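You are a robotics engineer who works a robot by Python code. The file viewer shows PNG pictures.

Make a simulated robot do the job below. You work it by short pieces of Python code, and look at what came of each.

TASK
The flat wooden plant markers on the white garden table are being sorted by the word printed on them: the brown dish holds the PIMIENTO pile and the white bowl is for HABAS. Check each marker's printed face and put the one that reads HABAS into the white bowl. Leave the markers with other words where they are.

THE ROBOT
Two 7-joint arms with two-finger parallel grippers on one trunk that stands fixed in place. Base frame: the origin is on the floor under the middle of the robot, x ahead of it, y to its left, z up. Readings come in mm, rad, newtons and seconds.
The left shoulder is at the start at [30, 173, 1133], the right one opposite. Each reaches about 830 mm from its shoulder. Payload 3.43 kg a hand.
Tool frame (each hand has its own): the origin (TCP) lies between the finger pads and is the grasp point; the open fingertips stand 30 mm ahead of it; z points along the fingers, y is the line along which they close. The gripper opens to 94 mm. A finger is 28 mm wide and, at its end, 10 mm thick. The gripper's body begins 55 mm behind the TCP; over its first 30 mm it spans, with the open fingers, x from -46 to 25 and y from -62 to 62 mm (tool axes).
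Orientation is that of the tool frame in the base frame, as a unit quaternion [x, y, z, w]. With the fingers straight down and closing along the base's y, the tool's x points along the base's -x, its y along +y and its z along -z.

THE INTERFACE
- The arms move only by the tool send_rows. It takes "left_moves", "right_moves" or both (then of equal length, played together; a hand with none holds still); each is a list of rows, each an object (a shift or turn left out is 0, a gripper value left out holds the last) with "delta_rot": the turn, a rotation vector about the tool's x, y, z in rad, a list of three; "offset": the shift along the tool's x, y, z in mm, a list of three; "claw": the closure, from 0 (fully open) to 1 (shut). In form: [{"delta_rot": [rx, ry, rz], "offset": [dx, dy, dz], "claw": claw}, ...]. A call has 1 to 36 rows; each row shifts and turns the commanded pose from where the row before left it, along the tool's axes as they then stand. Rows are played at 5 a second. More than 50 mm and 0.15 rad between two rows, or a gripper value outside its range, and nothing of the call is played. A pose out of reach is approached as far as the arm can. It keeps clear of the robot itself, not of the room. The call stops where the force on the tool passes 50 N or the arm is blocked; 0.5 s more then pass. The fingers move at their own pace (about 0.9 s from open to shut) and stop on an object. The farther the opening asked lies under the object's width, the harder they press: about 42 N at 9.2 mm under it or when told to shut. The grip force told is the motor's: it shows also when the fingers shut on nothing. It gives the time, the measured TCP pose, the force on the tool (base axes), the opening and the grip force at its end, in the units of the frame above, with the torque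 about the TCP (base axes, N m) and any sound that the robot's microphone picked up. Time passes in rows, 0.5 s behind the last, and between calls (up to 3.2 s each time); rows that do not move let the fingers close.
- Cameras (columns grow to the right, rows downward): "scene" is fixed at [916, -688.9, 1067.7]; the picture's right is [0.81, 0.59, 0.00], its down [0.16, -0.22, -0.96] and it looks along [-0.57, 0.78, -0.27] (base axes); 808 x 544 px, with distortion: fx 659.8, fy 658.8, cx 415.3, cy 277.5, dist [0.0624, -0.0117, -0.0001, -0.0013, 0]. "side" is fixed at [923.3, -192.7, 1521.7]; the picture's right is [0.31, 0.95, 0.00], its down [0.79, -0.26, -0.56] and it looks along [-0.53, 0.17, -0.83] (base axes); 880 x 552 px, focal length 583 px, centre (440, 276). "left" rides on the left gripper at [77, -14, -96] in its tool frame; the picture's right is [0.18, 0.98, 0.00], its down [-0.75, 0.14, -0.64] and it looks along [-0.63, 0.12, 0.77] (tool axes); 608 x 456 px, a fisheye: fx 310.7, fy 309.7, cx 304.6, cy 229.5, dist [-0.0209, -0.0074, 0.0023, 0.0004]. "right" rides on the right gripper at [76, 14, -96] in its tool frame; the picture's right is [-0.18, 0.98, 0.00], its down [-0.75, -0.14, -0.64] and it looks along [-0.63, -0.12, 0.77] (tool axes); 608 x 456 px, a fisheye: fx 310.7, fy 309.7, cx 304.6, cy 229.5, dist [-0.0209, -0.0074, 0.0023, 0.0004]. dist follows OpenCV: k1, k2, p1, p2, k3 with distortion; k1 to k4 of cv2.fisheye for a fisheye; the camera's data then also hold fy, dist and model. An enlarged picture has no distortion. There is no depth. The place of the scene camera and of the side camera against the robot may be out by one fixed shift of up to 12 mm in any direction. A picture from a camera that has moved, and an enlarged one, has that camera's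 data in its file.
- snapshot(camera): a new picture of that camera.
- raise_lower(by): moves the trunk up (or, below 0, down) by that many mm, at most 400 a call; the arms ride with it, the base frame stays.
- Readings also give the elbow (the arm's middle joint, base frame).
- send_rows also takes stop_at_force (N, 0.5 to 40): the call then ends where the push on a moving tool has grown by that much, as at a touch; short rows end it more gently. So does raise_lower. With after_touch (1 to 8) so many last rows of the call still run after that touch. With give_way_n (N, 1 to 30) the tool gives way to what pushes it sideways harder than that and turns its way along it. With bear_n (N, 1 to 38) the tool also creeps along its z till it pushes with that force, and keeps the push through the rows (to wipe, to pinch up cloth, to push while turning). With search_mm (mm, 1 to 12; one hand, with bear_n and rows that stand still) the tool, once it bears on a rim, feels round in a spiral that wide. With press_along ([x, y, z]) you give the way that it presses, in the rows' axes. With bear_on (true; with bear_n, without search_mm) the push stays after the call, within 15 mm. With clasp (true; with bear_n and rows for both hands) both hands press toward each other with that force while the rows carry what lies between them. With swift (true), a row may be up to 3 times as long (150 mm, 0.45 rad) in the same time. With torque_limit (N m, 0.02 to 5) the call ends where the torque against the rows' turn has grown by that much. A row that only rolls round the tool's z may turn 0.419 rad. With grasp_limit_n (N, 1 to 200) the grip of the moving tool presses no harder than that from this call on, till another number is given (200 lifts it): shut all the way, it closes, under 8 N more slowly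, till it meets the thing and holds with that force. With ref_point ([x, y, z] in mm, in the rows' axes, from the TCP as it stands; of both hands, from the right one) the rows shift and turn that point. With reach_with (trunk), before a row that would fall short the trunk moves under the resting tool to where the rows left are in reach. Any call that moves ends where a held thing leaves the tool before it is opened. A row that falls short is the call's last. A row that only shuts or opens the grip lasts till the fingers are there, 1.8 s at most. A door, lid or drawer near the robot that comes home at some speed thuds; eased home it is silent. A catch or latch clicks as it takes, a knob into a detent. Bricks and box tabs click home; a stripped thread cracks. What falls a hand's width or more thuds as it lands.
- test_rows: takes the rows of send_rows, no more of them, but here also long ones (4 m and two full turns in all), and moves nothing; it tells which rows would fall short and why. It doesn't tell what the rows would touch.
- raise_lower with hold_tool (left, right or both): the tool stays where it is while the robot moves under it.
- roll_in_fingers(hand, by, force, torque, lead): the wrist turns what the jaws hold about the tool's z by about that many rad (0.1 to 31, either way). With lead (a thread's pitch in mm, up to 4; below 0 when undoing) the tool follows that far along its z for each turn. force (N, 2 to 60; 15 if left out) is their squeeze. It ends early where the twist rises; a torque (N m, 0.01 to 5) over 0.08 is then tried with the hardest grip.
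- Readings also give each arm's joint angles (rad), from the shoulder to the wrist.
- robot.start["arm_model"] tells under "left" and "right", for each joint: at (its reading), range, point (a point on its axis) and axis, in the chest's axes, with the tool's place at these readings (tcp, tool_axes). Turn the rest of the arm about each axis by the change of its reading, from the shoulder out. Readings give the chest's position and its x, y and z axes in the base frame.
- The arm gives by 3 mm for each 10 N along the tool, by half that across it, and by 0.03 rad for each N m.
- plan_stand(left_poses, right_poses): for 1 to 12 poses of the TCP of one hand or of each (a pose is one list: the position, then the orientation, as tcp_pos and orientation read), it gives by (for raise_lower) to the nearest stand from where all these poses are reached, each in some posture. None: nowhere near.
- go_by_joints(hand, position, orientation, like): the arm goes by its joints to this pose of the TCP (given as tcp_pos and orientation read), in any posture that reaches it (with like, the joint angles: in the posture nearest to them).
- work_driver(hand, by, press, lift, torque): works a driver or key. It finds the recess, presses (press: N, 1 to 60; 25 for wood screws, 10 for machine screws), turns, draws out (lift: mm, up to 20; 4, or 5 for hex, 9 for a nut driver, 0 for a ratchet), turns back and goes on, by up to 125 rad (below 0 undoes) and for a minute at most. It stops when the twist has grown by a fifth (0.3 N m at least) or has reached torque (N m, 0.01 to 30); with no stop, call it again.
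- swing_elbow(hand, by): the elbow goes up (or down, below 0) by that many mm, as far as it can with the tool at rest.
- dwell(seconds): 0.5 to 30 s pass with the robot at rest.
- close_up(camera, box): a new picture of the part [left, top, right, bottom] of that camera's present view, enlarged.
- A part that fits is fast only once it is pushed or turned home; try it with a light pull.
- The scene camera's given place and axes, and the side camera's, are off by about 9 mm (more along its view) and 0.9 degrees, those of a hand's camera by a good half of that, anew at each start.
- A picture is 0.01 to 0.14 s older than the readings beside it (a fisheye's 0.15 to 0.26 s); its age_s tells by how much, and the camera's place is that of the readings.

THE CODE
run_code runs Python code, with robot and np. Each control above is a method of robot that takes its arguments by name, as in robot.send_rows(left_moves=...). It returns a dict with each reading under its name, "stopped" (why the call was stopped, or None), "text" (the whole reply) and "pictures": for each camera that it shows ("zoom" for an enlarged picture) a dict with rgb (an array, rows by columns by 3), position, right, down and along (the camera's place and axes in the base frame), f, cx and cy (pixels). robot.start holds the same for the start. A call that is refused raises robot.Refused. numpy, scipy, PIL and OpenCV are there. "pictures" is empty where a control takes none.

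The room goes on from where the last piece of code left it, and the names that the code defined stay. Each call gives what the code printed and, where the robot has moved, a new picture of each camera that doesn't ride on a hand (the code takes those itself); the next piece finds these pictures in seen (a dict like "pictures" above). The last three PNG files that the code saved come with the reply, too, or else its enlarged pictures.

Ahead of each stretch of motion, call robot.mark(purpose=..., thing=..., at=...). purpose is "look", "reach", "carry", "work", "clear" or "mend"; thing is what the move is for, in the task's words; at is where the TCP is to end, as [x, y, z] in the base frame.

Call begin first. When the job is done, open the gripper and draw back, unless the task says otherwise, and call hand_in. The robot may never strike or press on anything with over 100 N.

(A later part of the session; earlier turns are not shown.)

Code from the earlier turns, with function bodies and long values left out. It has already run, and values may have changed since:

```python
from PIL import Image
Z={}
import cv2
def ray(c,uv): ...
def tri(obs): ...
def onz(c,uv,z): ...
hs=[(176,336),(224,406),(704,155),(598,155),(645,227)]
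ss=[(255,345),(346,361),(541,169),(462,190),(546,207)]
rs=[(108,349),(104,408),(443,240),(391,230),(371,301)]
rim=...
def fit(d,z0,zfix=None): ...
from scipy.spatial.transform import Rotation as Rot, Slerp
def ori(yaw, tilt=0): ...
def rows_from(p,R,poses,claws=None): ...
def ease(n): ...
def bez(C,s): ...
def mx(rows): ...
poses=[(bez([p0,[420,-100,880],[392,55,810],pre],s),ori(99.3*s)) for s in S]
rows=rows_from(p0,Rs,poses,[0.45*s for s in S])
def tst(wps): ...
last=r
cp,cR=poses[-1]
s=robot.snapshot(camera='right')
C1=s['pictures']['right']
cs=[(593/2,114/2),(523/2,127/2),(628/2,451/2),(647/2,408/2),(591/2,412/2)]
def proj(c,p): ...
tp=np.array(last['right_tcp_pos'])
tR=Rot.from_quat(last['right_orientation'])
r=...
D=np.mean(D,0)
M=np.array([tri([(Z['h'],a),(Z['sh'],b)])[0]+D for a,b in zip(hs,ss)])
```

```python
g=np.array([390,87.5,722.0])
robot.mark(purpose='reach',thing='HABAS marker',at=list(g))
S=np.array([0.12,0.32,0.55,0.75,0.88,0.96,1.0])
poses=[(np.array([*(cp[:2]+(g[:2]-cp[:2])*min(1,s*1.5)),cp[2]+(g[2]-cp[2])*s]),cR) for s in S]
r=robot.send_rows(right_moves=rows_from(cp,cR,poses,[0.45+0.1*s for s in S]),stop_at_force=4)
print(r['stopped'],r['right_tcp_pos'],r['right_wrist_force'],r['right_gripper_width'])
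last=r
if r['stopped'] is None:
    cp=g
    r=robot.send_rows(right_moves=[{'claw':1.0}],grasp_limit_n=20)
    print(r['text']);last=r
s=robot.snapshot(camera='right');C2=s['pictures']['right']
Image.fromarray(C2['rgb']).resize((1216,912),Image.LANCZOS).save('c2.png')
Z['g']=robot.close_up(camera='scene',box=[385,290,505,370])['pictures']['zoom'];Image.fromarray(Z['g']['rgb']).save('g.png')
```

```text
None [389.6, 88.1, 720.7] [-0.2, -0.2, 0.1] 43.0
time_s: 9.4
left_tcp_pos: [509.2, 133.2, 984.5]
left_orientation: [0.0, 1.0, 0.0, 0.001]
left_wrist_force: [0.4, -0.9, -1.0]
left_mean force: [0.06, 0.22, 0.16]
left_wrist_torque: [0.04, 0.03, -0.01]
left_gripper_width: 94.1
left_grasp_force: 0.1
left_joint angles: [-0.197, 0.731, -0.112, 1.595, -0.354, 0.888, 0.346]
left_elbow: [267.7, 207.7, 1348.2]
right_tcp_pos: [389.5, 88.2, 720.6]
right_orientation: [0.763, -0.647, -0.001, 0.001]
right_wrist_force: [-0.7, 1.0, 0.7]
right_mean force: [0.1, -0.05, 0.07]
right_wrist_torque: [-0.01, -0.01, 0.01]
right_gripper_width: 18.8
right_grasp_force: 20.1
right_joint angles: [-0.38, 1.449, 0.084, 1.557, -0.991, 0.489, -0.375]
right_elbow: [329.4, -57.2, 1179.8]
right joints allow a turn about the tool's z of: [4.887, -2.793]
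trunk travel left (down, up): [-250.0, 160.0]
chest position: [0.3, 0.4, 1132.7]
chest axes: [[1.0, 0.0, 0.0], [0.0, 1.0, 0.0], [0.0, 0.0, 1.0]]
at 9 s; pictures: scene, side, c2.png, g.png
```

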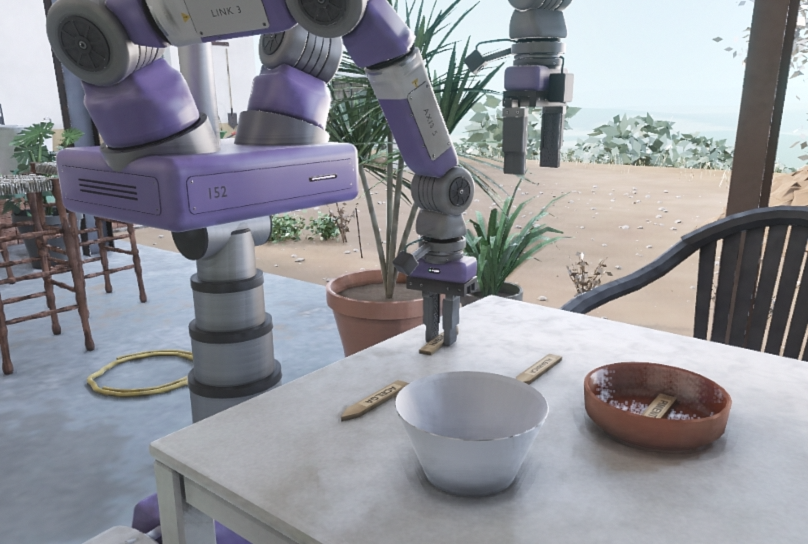

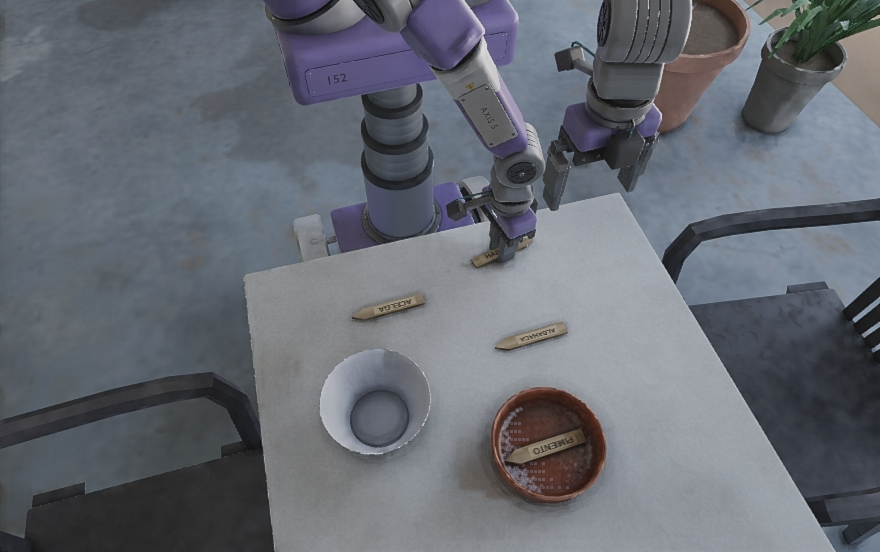

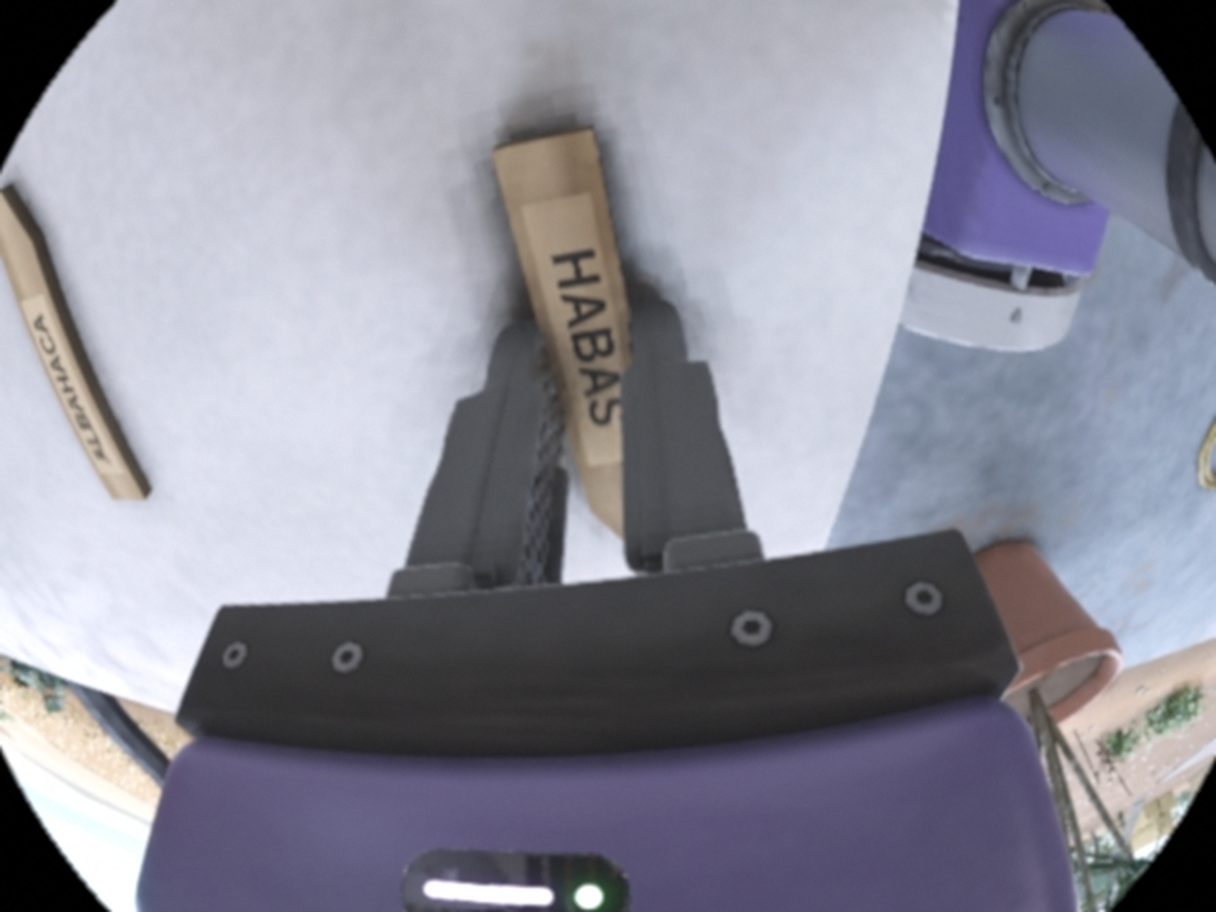

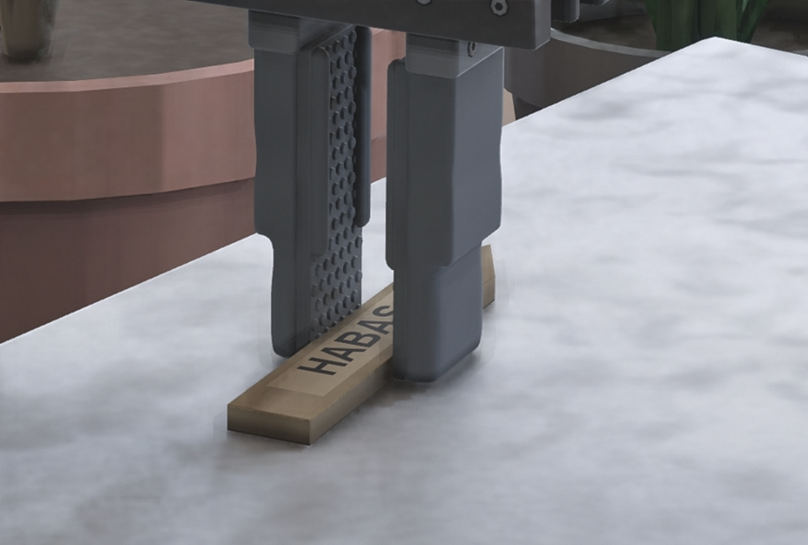

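```python
B=np.array([612,-192.]);yawB=20;th=29
RB=ori(yawB,th);uB=np.array([np.cos(np.radians(yawB)),np.sin(np.radians(yawB)),0])
place=np.array([*B,696.])-38*uB-RB.apply([57,0,30.5])
above=place+[0,0,80]
print(place,above)
N=22;S=ease(N)
def sm(x): x=np.clip(x,0,1);return x*x*(3-2*x)
ctrl=[cp,cp+[0,-2,85],[470,-70,860],above+[-15,10,65],above]
poses=[]
for s in S:
    w=np.clip((s-0.06)/0.9,0,1);w=0.5*w+0.5*sm(w)
    poses.append((bez(ctrl,s),ori(99.3+(yawB-99.3)*w,th*w)))
rows=rows_from(cp,cR,poses);print(mx(rows))
mk=np.array([[57,10,30.5],[57,-10,30.5],[-63,0,30.5],[0,20,30],[0,-20,30]])
ok=True
for q,R_ in poses:
    W=q+R_.apply(mk);rad=np.linalg.norm(W[:,:2]-B,axis=1)
    rimd=np.hypot(rad-74,W[:,2]-766).min()
    print(q,round(W[:,2].min()),round(rimd))
    ok&=rimd>20
t=robot.test_rows(right_moves=rows)['text'];print(t.split('\n')[0],ok)
if ok and t.startswith('every row') and mx(rows)[1]<0.15:
    robot.mark(purpose='carry',thing='HABAS marker to the white bowl',at=[float(x) for x in place])
    r=robot.send_rows(right_moves=rows);print(r['text']);last=r
    cp,cR=poses[-1]
    C3=robot.snapshot(camera='right')['pictures']['right']
    Image.fromarray(C3['rgb']).resize((1216,912),Image.LANCZOS).save('c3.png')
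    Z['o']=robot.close_up(camera='scene',box=[350,290,610,500])['pictures']['zoom'];Image.fromarray(Z['o']['rgb']).save('o.png')
```

```text
[ 609.2 -193.   750.3] [ 609.2 -193.   830.3]
(np.float64(38.11191917219885), np.float64(0.14516686590787808))
[390.   87.4 723.7] 693 240
[390.2  87.  728.8] 698 238
[391.   85.3 737. ] 706 234
[392.9  81.4 747.8] 717 228
[396.9  74.2 760.7] 729 219
[403.5  62.6 775.2] 742 207
[413.3  46.2 790.4] 756 191
[426.6  25.1 805.7] 769 171
[443.3  -0.1 820.4] 782 148
[463.  -28.1 833.7] 793 124
[484.8 -57.2 845.1] 802 100
[507.4 -85.9 853.9] 808 78
[ 529.6 -112.4  859.8] 812 61
[ 550.2 -135.5  862.4] 813 50
[ 568.  -154.5  862. ] 811 45
[ 582.4 -169.1  858.9] 806 41
[ 593.2 -179.4  853.7] 800 39
[ 600.7 -186.1  847.3] 793 38
[ 605.3 -190.   840.9] 787 37
[ 607.8 -191.9  835.3] 781 37
[ 608.9 -192.8  831.6] 777 36
[ 609.2 -193.   830.3] 776 36
every row is in reach True
time_s: 14.2
left_tcp_pos: [509.2, 133.3, 984.5]
left_orientation: [0.0, 1.0, 0.0, 0.001]
left_wrist_force: [-0.4, 1.1, 0.4]
left_wrist_torque: [-0.04, -0.01, -0.02]
left_gripper_width: 94.1
left_grasp_force: 0.0
left_joint angles: [-0.197, 0.731, -0.112, 1.595, -0.354, 0.888, 0.346]
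left_elbow: [267.7, 207.7, 1348.2]
right_tcp_pos: [609.6, -191.5, 830.6]
right_orientation: [-0.171, 0.953, 0.043, 0.245]
right_wrist_force: [1.0, 0.1, 0.1]
right_wrist_torque: [0.0, 0.0, 0.01]
right_gripper_width: 19.0
right_grasp_force: 20.3
right_joint angles: [0.195, 1.054, 0.014, 1.487, -0.567, 0.126, -0.082]
right_elbow: [320.8, -270.3, 1235.4]
right joints allow a turn about the tool's z of: [4.712, -3.491]
trunk travel left (down, up): [-250.0, 160.0]
chest position: [0.3, 0.5, 1132.7]
chest axes: [[1.0, 0.0, 0.0], [0.0, 1.0, -0.0001], [0.0, 0.0001, 1.0]]
at 14 s; pictures: scene, side, c3.png, o.png
```

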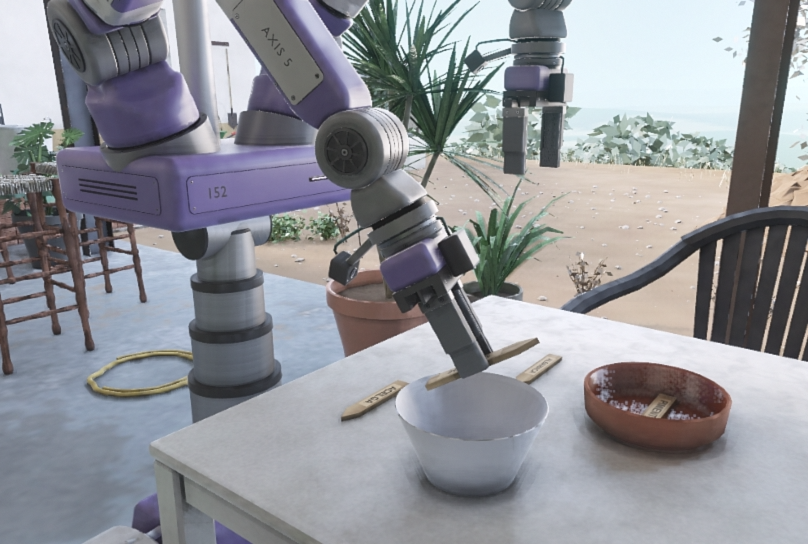

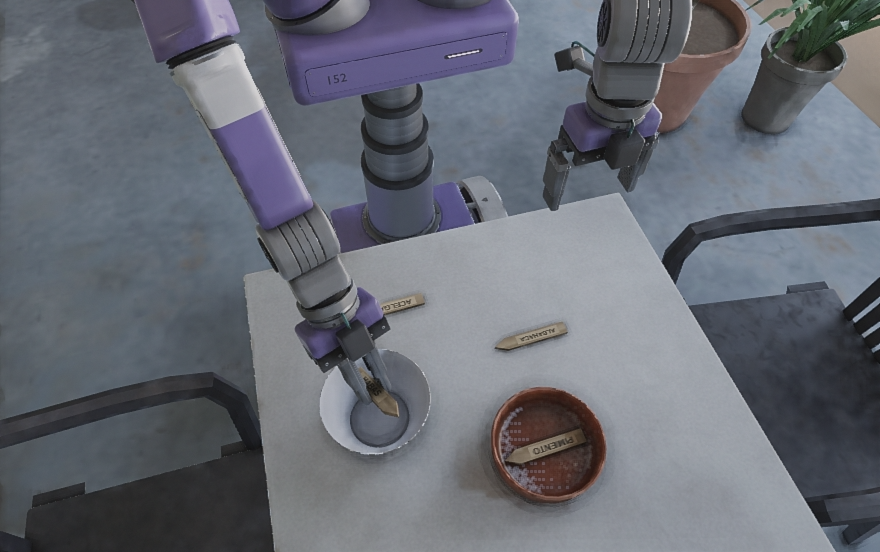

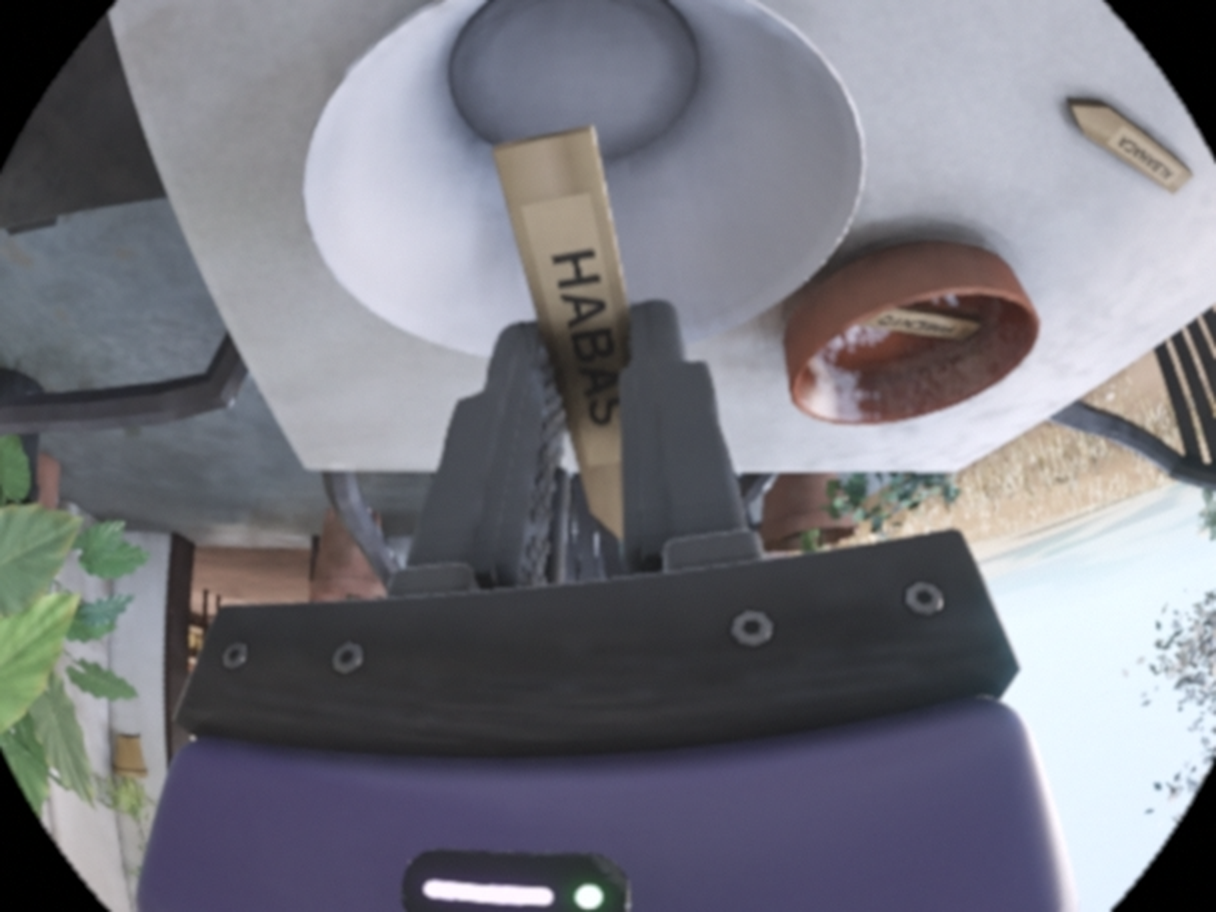

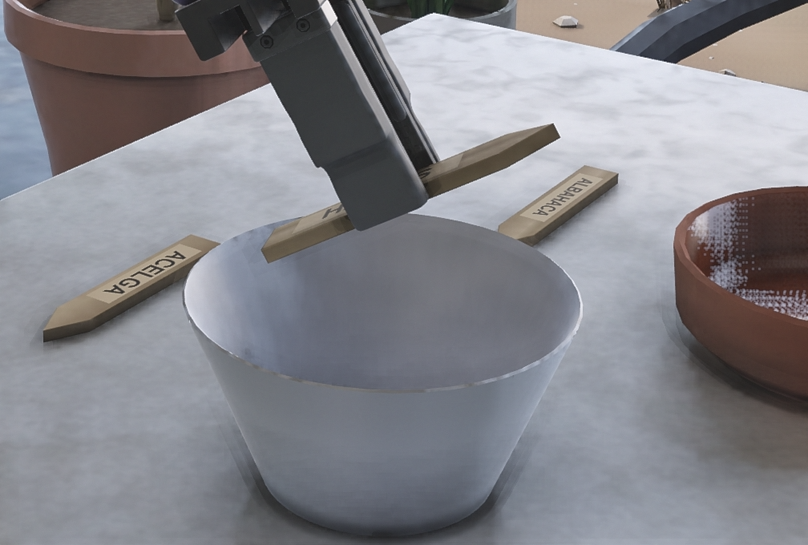

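```python
Z['o2']=robot.close_up(camera='side',box=[305,335,445,470])['pictures']['zoom'];Image.fromarray(Z['o2']['rgb']).save('o2.png')
Z['c3']=C3
rr=[(304/2,190/2),(864/2,160/2),(350/2,295/2),(450/2,348/2),(830/2,255/2),(750/2,320/2),(770/2,10/2),(345/2,75/2)]
for z in (762,766,770): print(z,fit({'c3':rr},z,z))
print(fit({'wb':rim['wb'],'sb':rim['sb']},775))
print(fit({'c3':[(450/2,70/2),(698/2,60/2),(620/2,155/2),(490/2,140/2),(485/2,3/2),(670/2,3/2)]},694,694))
```

```text
762 (array([ 618. , -191. ,  761.9,   76.4]), np.float64(0.6486405507403816))
766 (array([ 613.9, -191.9,  766. ,   73.8]), np.float64(0.6266257969285647))
770 (array([ 609.8, -192.8,  770. ,   71.2]), np.float64(0.6045972760101961))
(array([ 608.2, -181.6,  775.2,   74.8]), np.float64(1.9176345989313717))
(array([ 612.8, -191.9,  694. ,   41.8]), np.float64(0.35955444568981676))
at 14 s; pictures: o2.png
```

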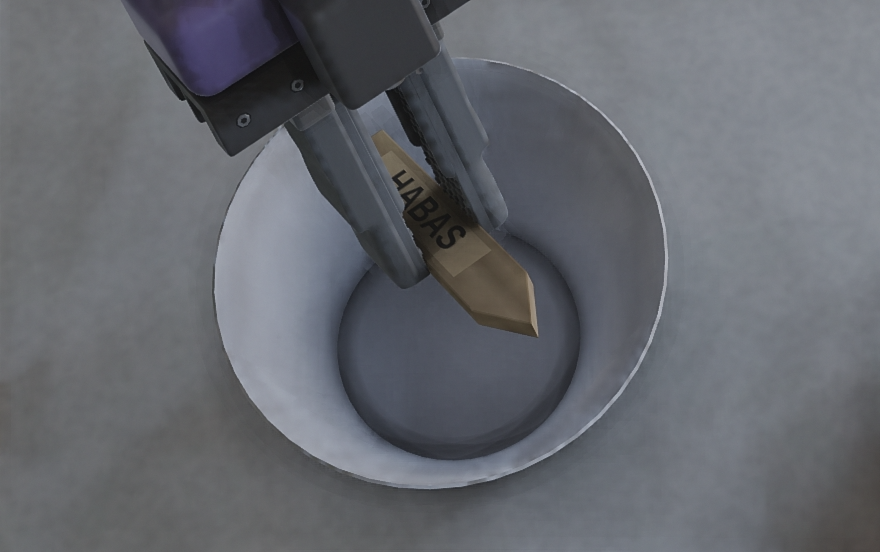

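```python
tipc=tri([(Z['o'],(560,138)),(Z['o2'],(539,337))]);print(tipc)
rel=tipc[0]-np.array([608.2,-181.6,775.2]);print('tip rel. rim centre: along',rel@uB,'across',rel@np.array([-uB[1],uB[0],0]),'up',rel[2])
if abs(rel@uB-67)<4 and abs(rel@np.array([-uB[1],uB[0],0]))<6:
    tgt=place+[0,-0.5,0.5]
    dz=np.array([10,26,42,55,65,71,75,78,79.5])/79.5
    poses=[(cp+(tgt-cp)*s,cR) for s in dz]
    r=robot.send_rows(right_moves=rows_from(cp,cR,poses),stop_at_force=2)
    print(r['text']);last=r
    C4=robot.snapshot(camera='right')['pictures']['right']
    Image.fromarray(C4['rgb']).resize((1216,912),Image.LANCZOS).save('c4.png')
    Z['p']=robot.close_up(camera='side',box=[305,335,445,470])['pictures']['zoom'];Image.fromarray(Z['p']['rgb']).save('p.png')
    Z['p2']=robot.close_up(camera='scene',box=[340,310,600,510])['pictures']['zoom'];Image.fromarray(Z['p2']['rgb']).save('p2.png')
```

```text
(array([ 669. , -161.4,  845. ]), [0.8101994542609477, 0.8101994542608721])
tip rel. rim centre: along 64.0201905858706 across -1.8490989144583534 up 69.75514685155201
time_s: 18.0
left_tcp_pos: [509.2, 133.2, 984.5]
left_orientation: [0.0, 1.0, 0.0, 0.001]
left_wrist_force: [0.2, -0.5, -0.3]
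left_wrist_torque: [-0.03, -0.03, 0.03]
left_gripper_width: 94.1
left_grasp_force: 0.1
left_joint angles: [-0.197, 0.731, -0.112, 1.595, -0.354, 0.888, 0.346]
left_elbow: [267.7, 207.7, 1348.2]
right_tcp_pos: [610.8, -195.7, 750.9]
right_orientation: [-0.171, 0.953, 0.043, 0.245]
right_wrist_force: [-0.3, -0.1, -1.0]
right_wrist_torque: [0.0, 0.0, 0.01]
right_gripper_width: 19.0
right_grasp_force: 20.1
right_joint angles: [0.243, 1.26, -0.002, 1.34, -0.579, 0.056, -0.108]
right_elbow: [337.0, -267.2, 1168.1]
right joints allow a turn about the tool's z of: [4.887, -3.491]
trunk travel left (down, up): [-250.0, 160.0]
chest position: [0.3, 0.4, 1132.7]
chest axes: [[1.0, 0.0, 0.0], [0.0, 1.0, 0.0], [0.0, 0.0, 1.0]]
at 18 s; pictures: scene, side, c4.png, p.png, p2.png
```

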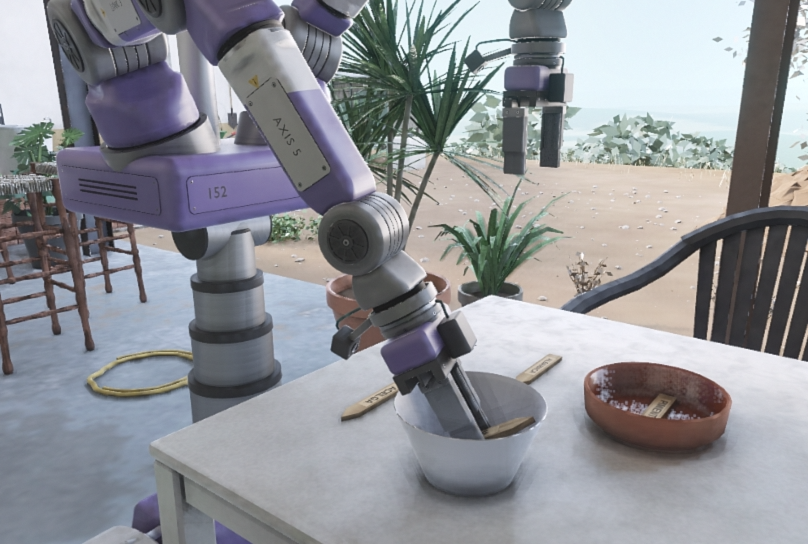

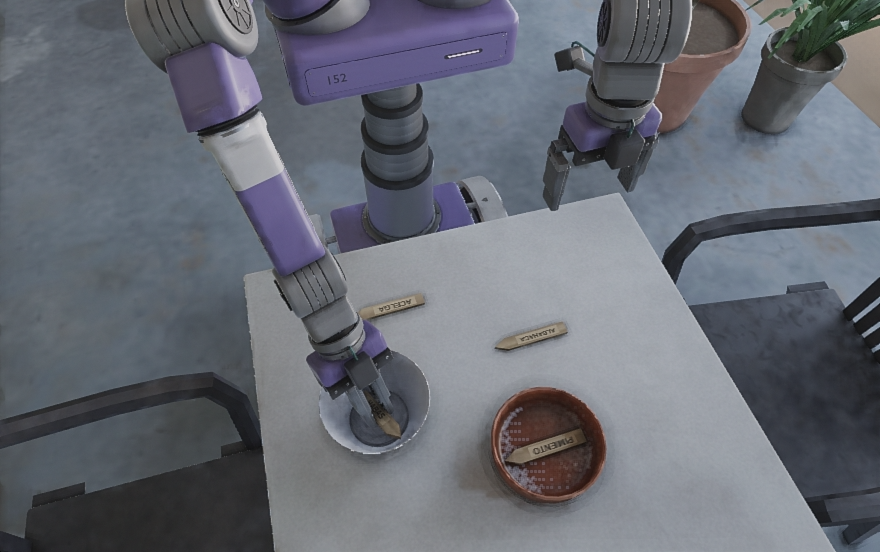

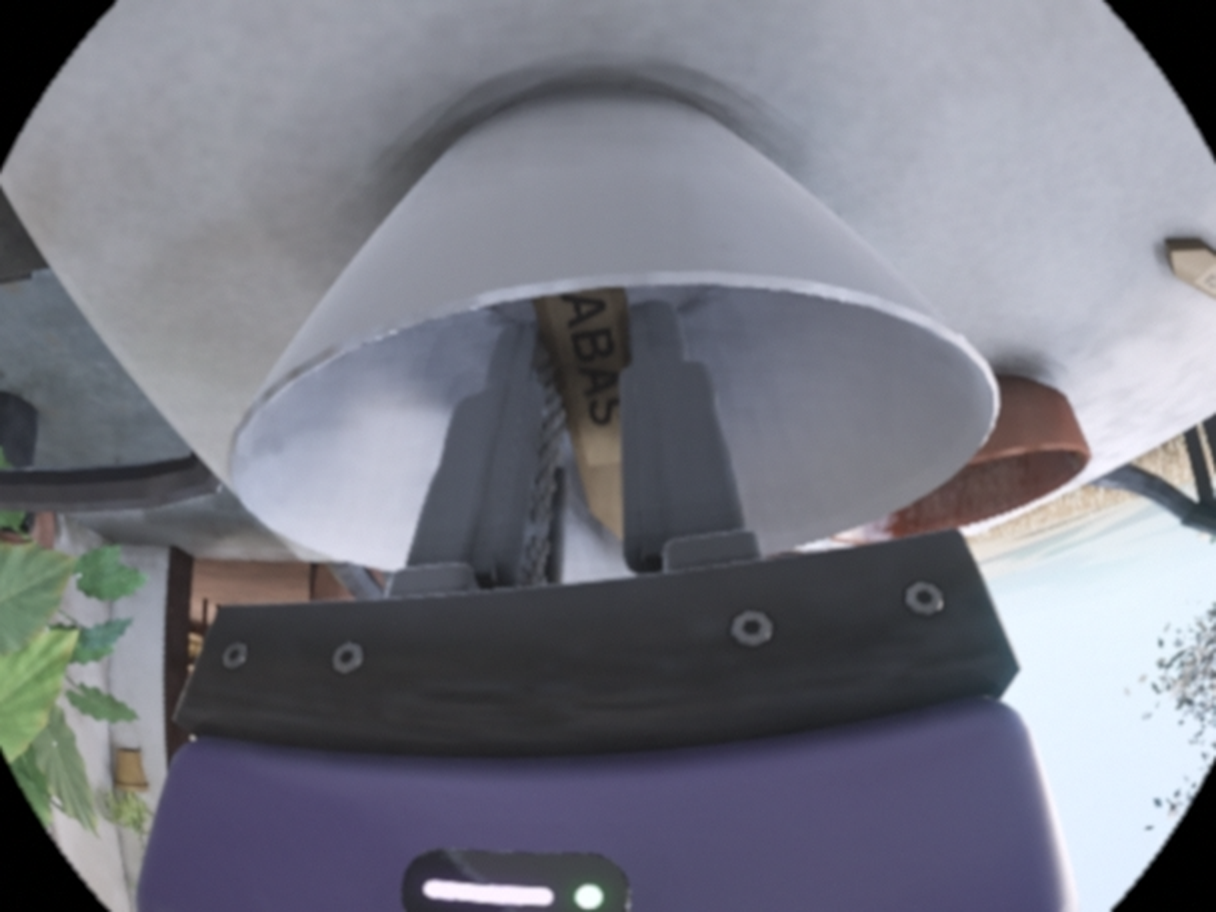

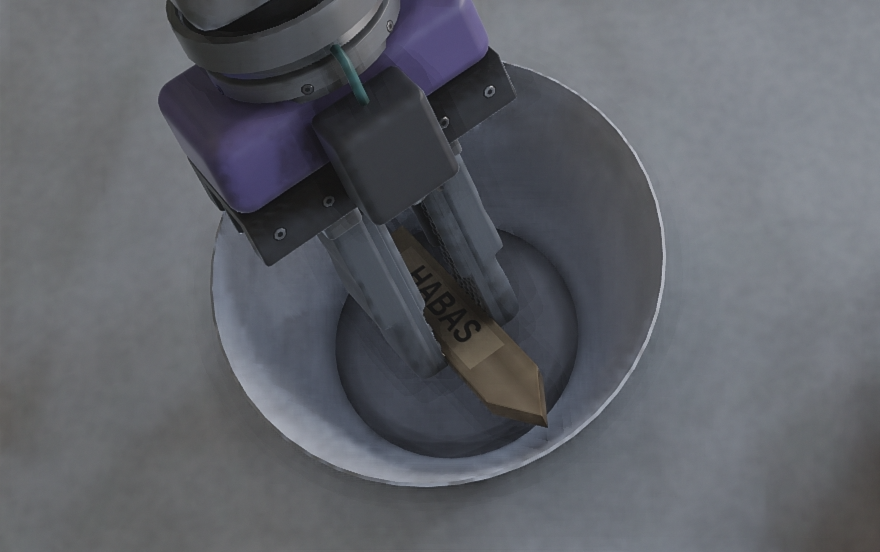

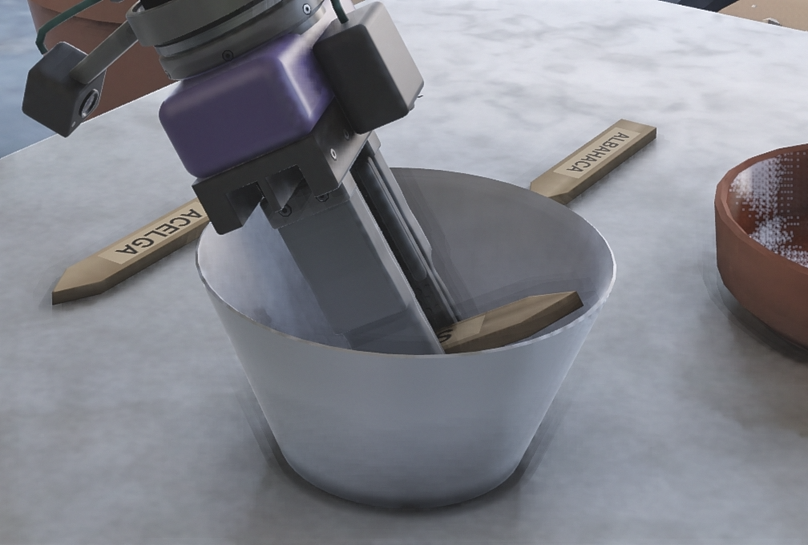

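```python
cp=tgt
end=cp+np.array([-75,-27,165])
robot.mark(purpose='clear',thing='HABAS marker in the white bowl',at=[float(x) for x in end])
S=ease(10)
back=-cR.apply([0,0,1])
poses=[(cp,cR)]*4+[(bez([cp,cp+back*30+[0,0,35],end],s),cR) for s in S]
cl=[0.62]*4+[0.62 if q[2]<cp[2]+60 else max(0,0.62*(1-(q[2]-cp[2]-60)/85)) for q,_ in poses[4:]]
rows=rows_from(cp,cR,poses,cl);print(mx(rows),np.round(cl,2).tolist())
r=robot.send_rows(right_moves=rows);print(r['text']);last=r
Z['e']=robot.close_up(camera='side',box=[305,335,445,470])['pictures']['zoom'];Image.fromarray(Z['e']['rgb']).save('e.png')
Z['e2']=robot.close_up(camera='scene',box=[340,310,600,510])['pictures']['zoom'];Image.fromarray(Z['e2']['rgb']).save('e2.png')
Z['e3']=robot.close_up(camera='side',box=[475,380,625,510])['pictures']['zoom'];Image.fromarray(Z['e3']['rgb']).save('e3.png')
```

```text
(np.float64(29.759824792712738), np.float64(0.0)) [0.62, 0.62, 0.62, 0.62, 0.62, 0.62, 0.62, 0.62, 0.53, 0.34, 0.15, 0.0, 0.0, 0.0]
time_s: 21.7
left_tcp_pos: [509.2, 133.1, 984.4]
left_orientation: [0.0, 1.0, 0.0, 0.001]
left_wrist_force: [0.4, 0.0, 1.0]
left_wrist_torque: [-0.01, -0.02, -0.01]
left_gripper_width: 94.1
left_grasp_force: 0.0
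left_joint angles: [-0.197, 0.731, -0.112, 1.595, -0.354, 0.888, 0.346]
left_elbow: [267.7, 207.7, 1348.2]
right_tcp_pos: [534.8, -220.9, 915.0]
right_orientation: [-0.168, 0.953, 0.046, 0.247]
right_wrist_force: [0.5, -0.7, -0.1]
right_wrist_torque: [0.0, 0.01, 0.02]
right_gripper_width: 93.9
right_grasp_force: 0.1
right_joint angles: [0.218, 0.693, 0.0, 1.89, -0.555, 0.077, -0.106]
right_elbow: [259.8, -296.6, 1325.8]
right joints allow a turn about the tool's z of: [4.887, -3.665]
trunk travel left (down, up): [-250.0, 160.0]
chest position: [0.3, 0.3, 1132.7]
chest axes: [[1.0, 0.0, -0.0001], [0.0, 1.0, 0.0001], [0.0001, -0.0001, 1.0]]
at 22 s; pictures: scene, side, e.png, e2.png, e3.png
```

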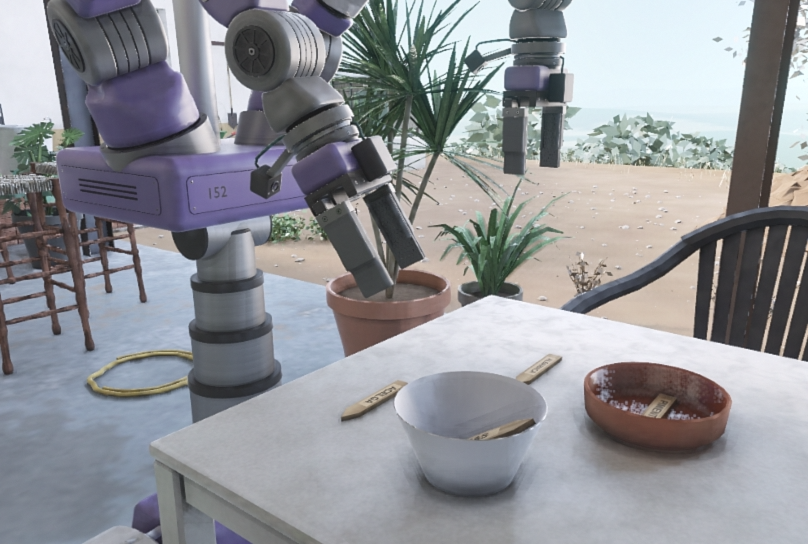

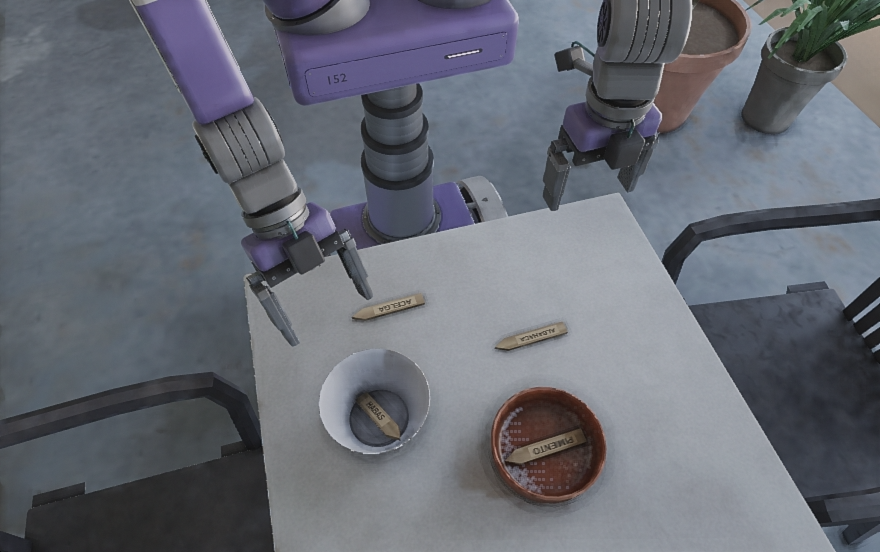

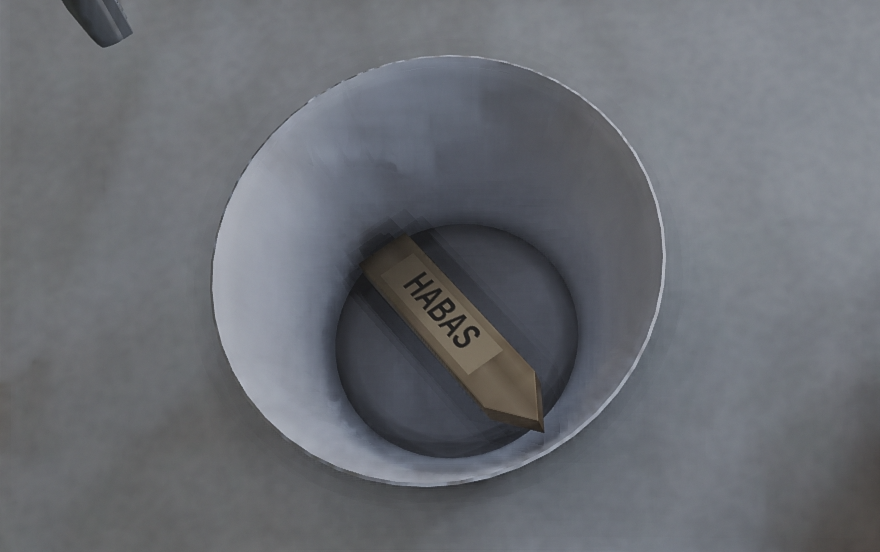

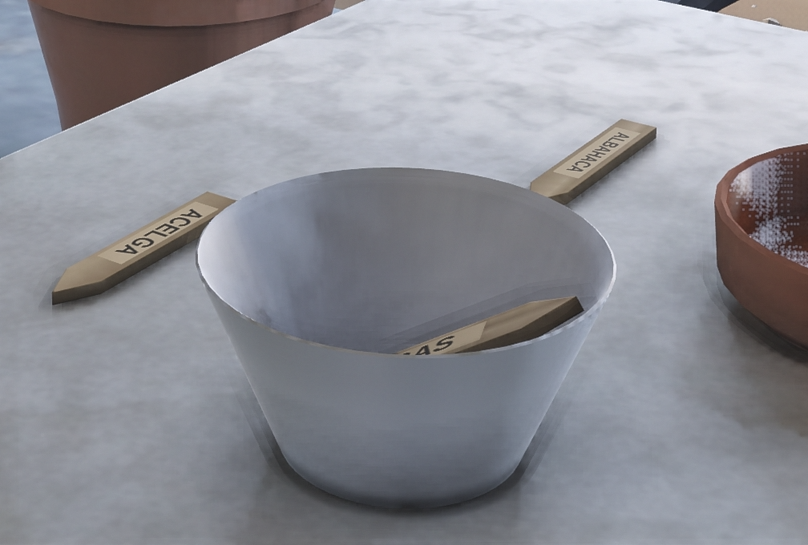

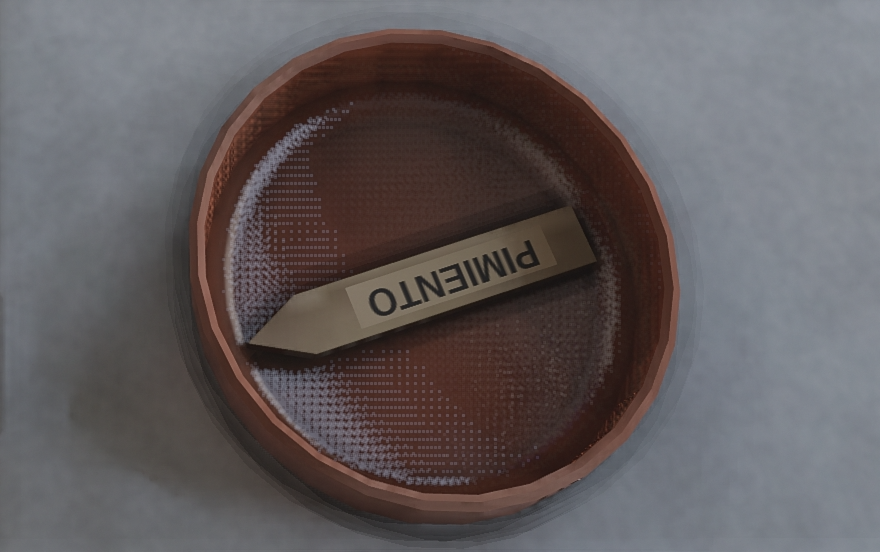

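Request:
hand_in()

```text
Handed in.
```

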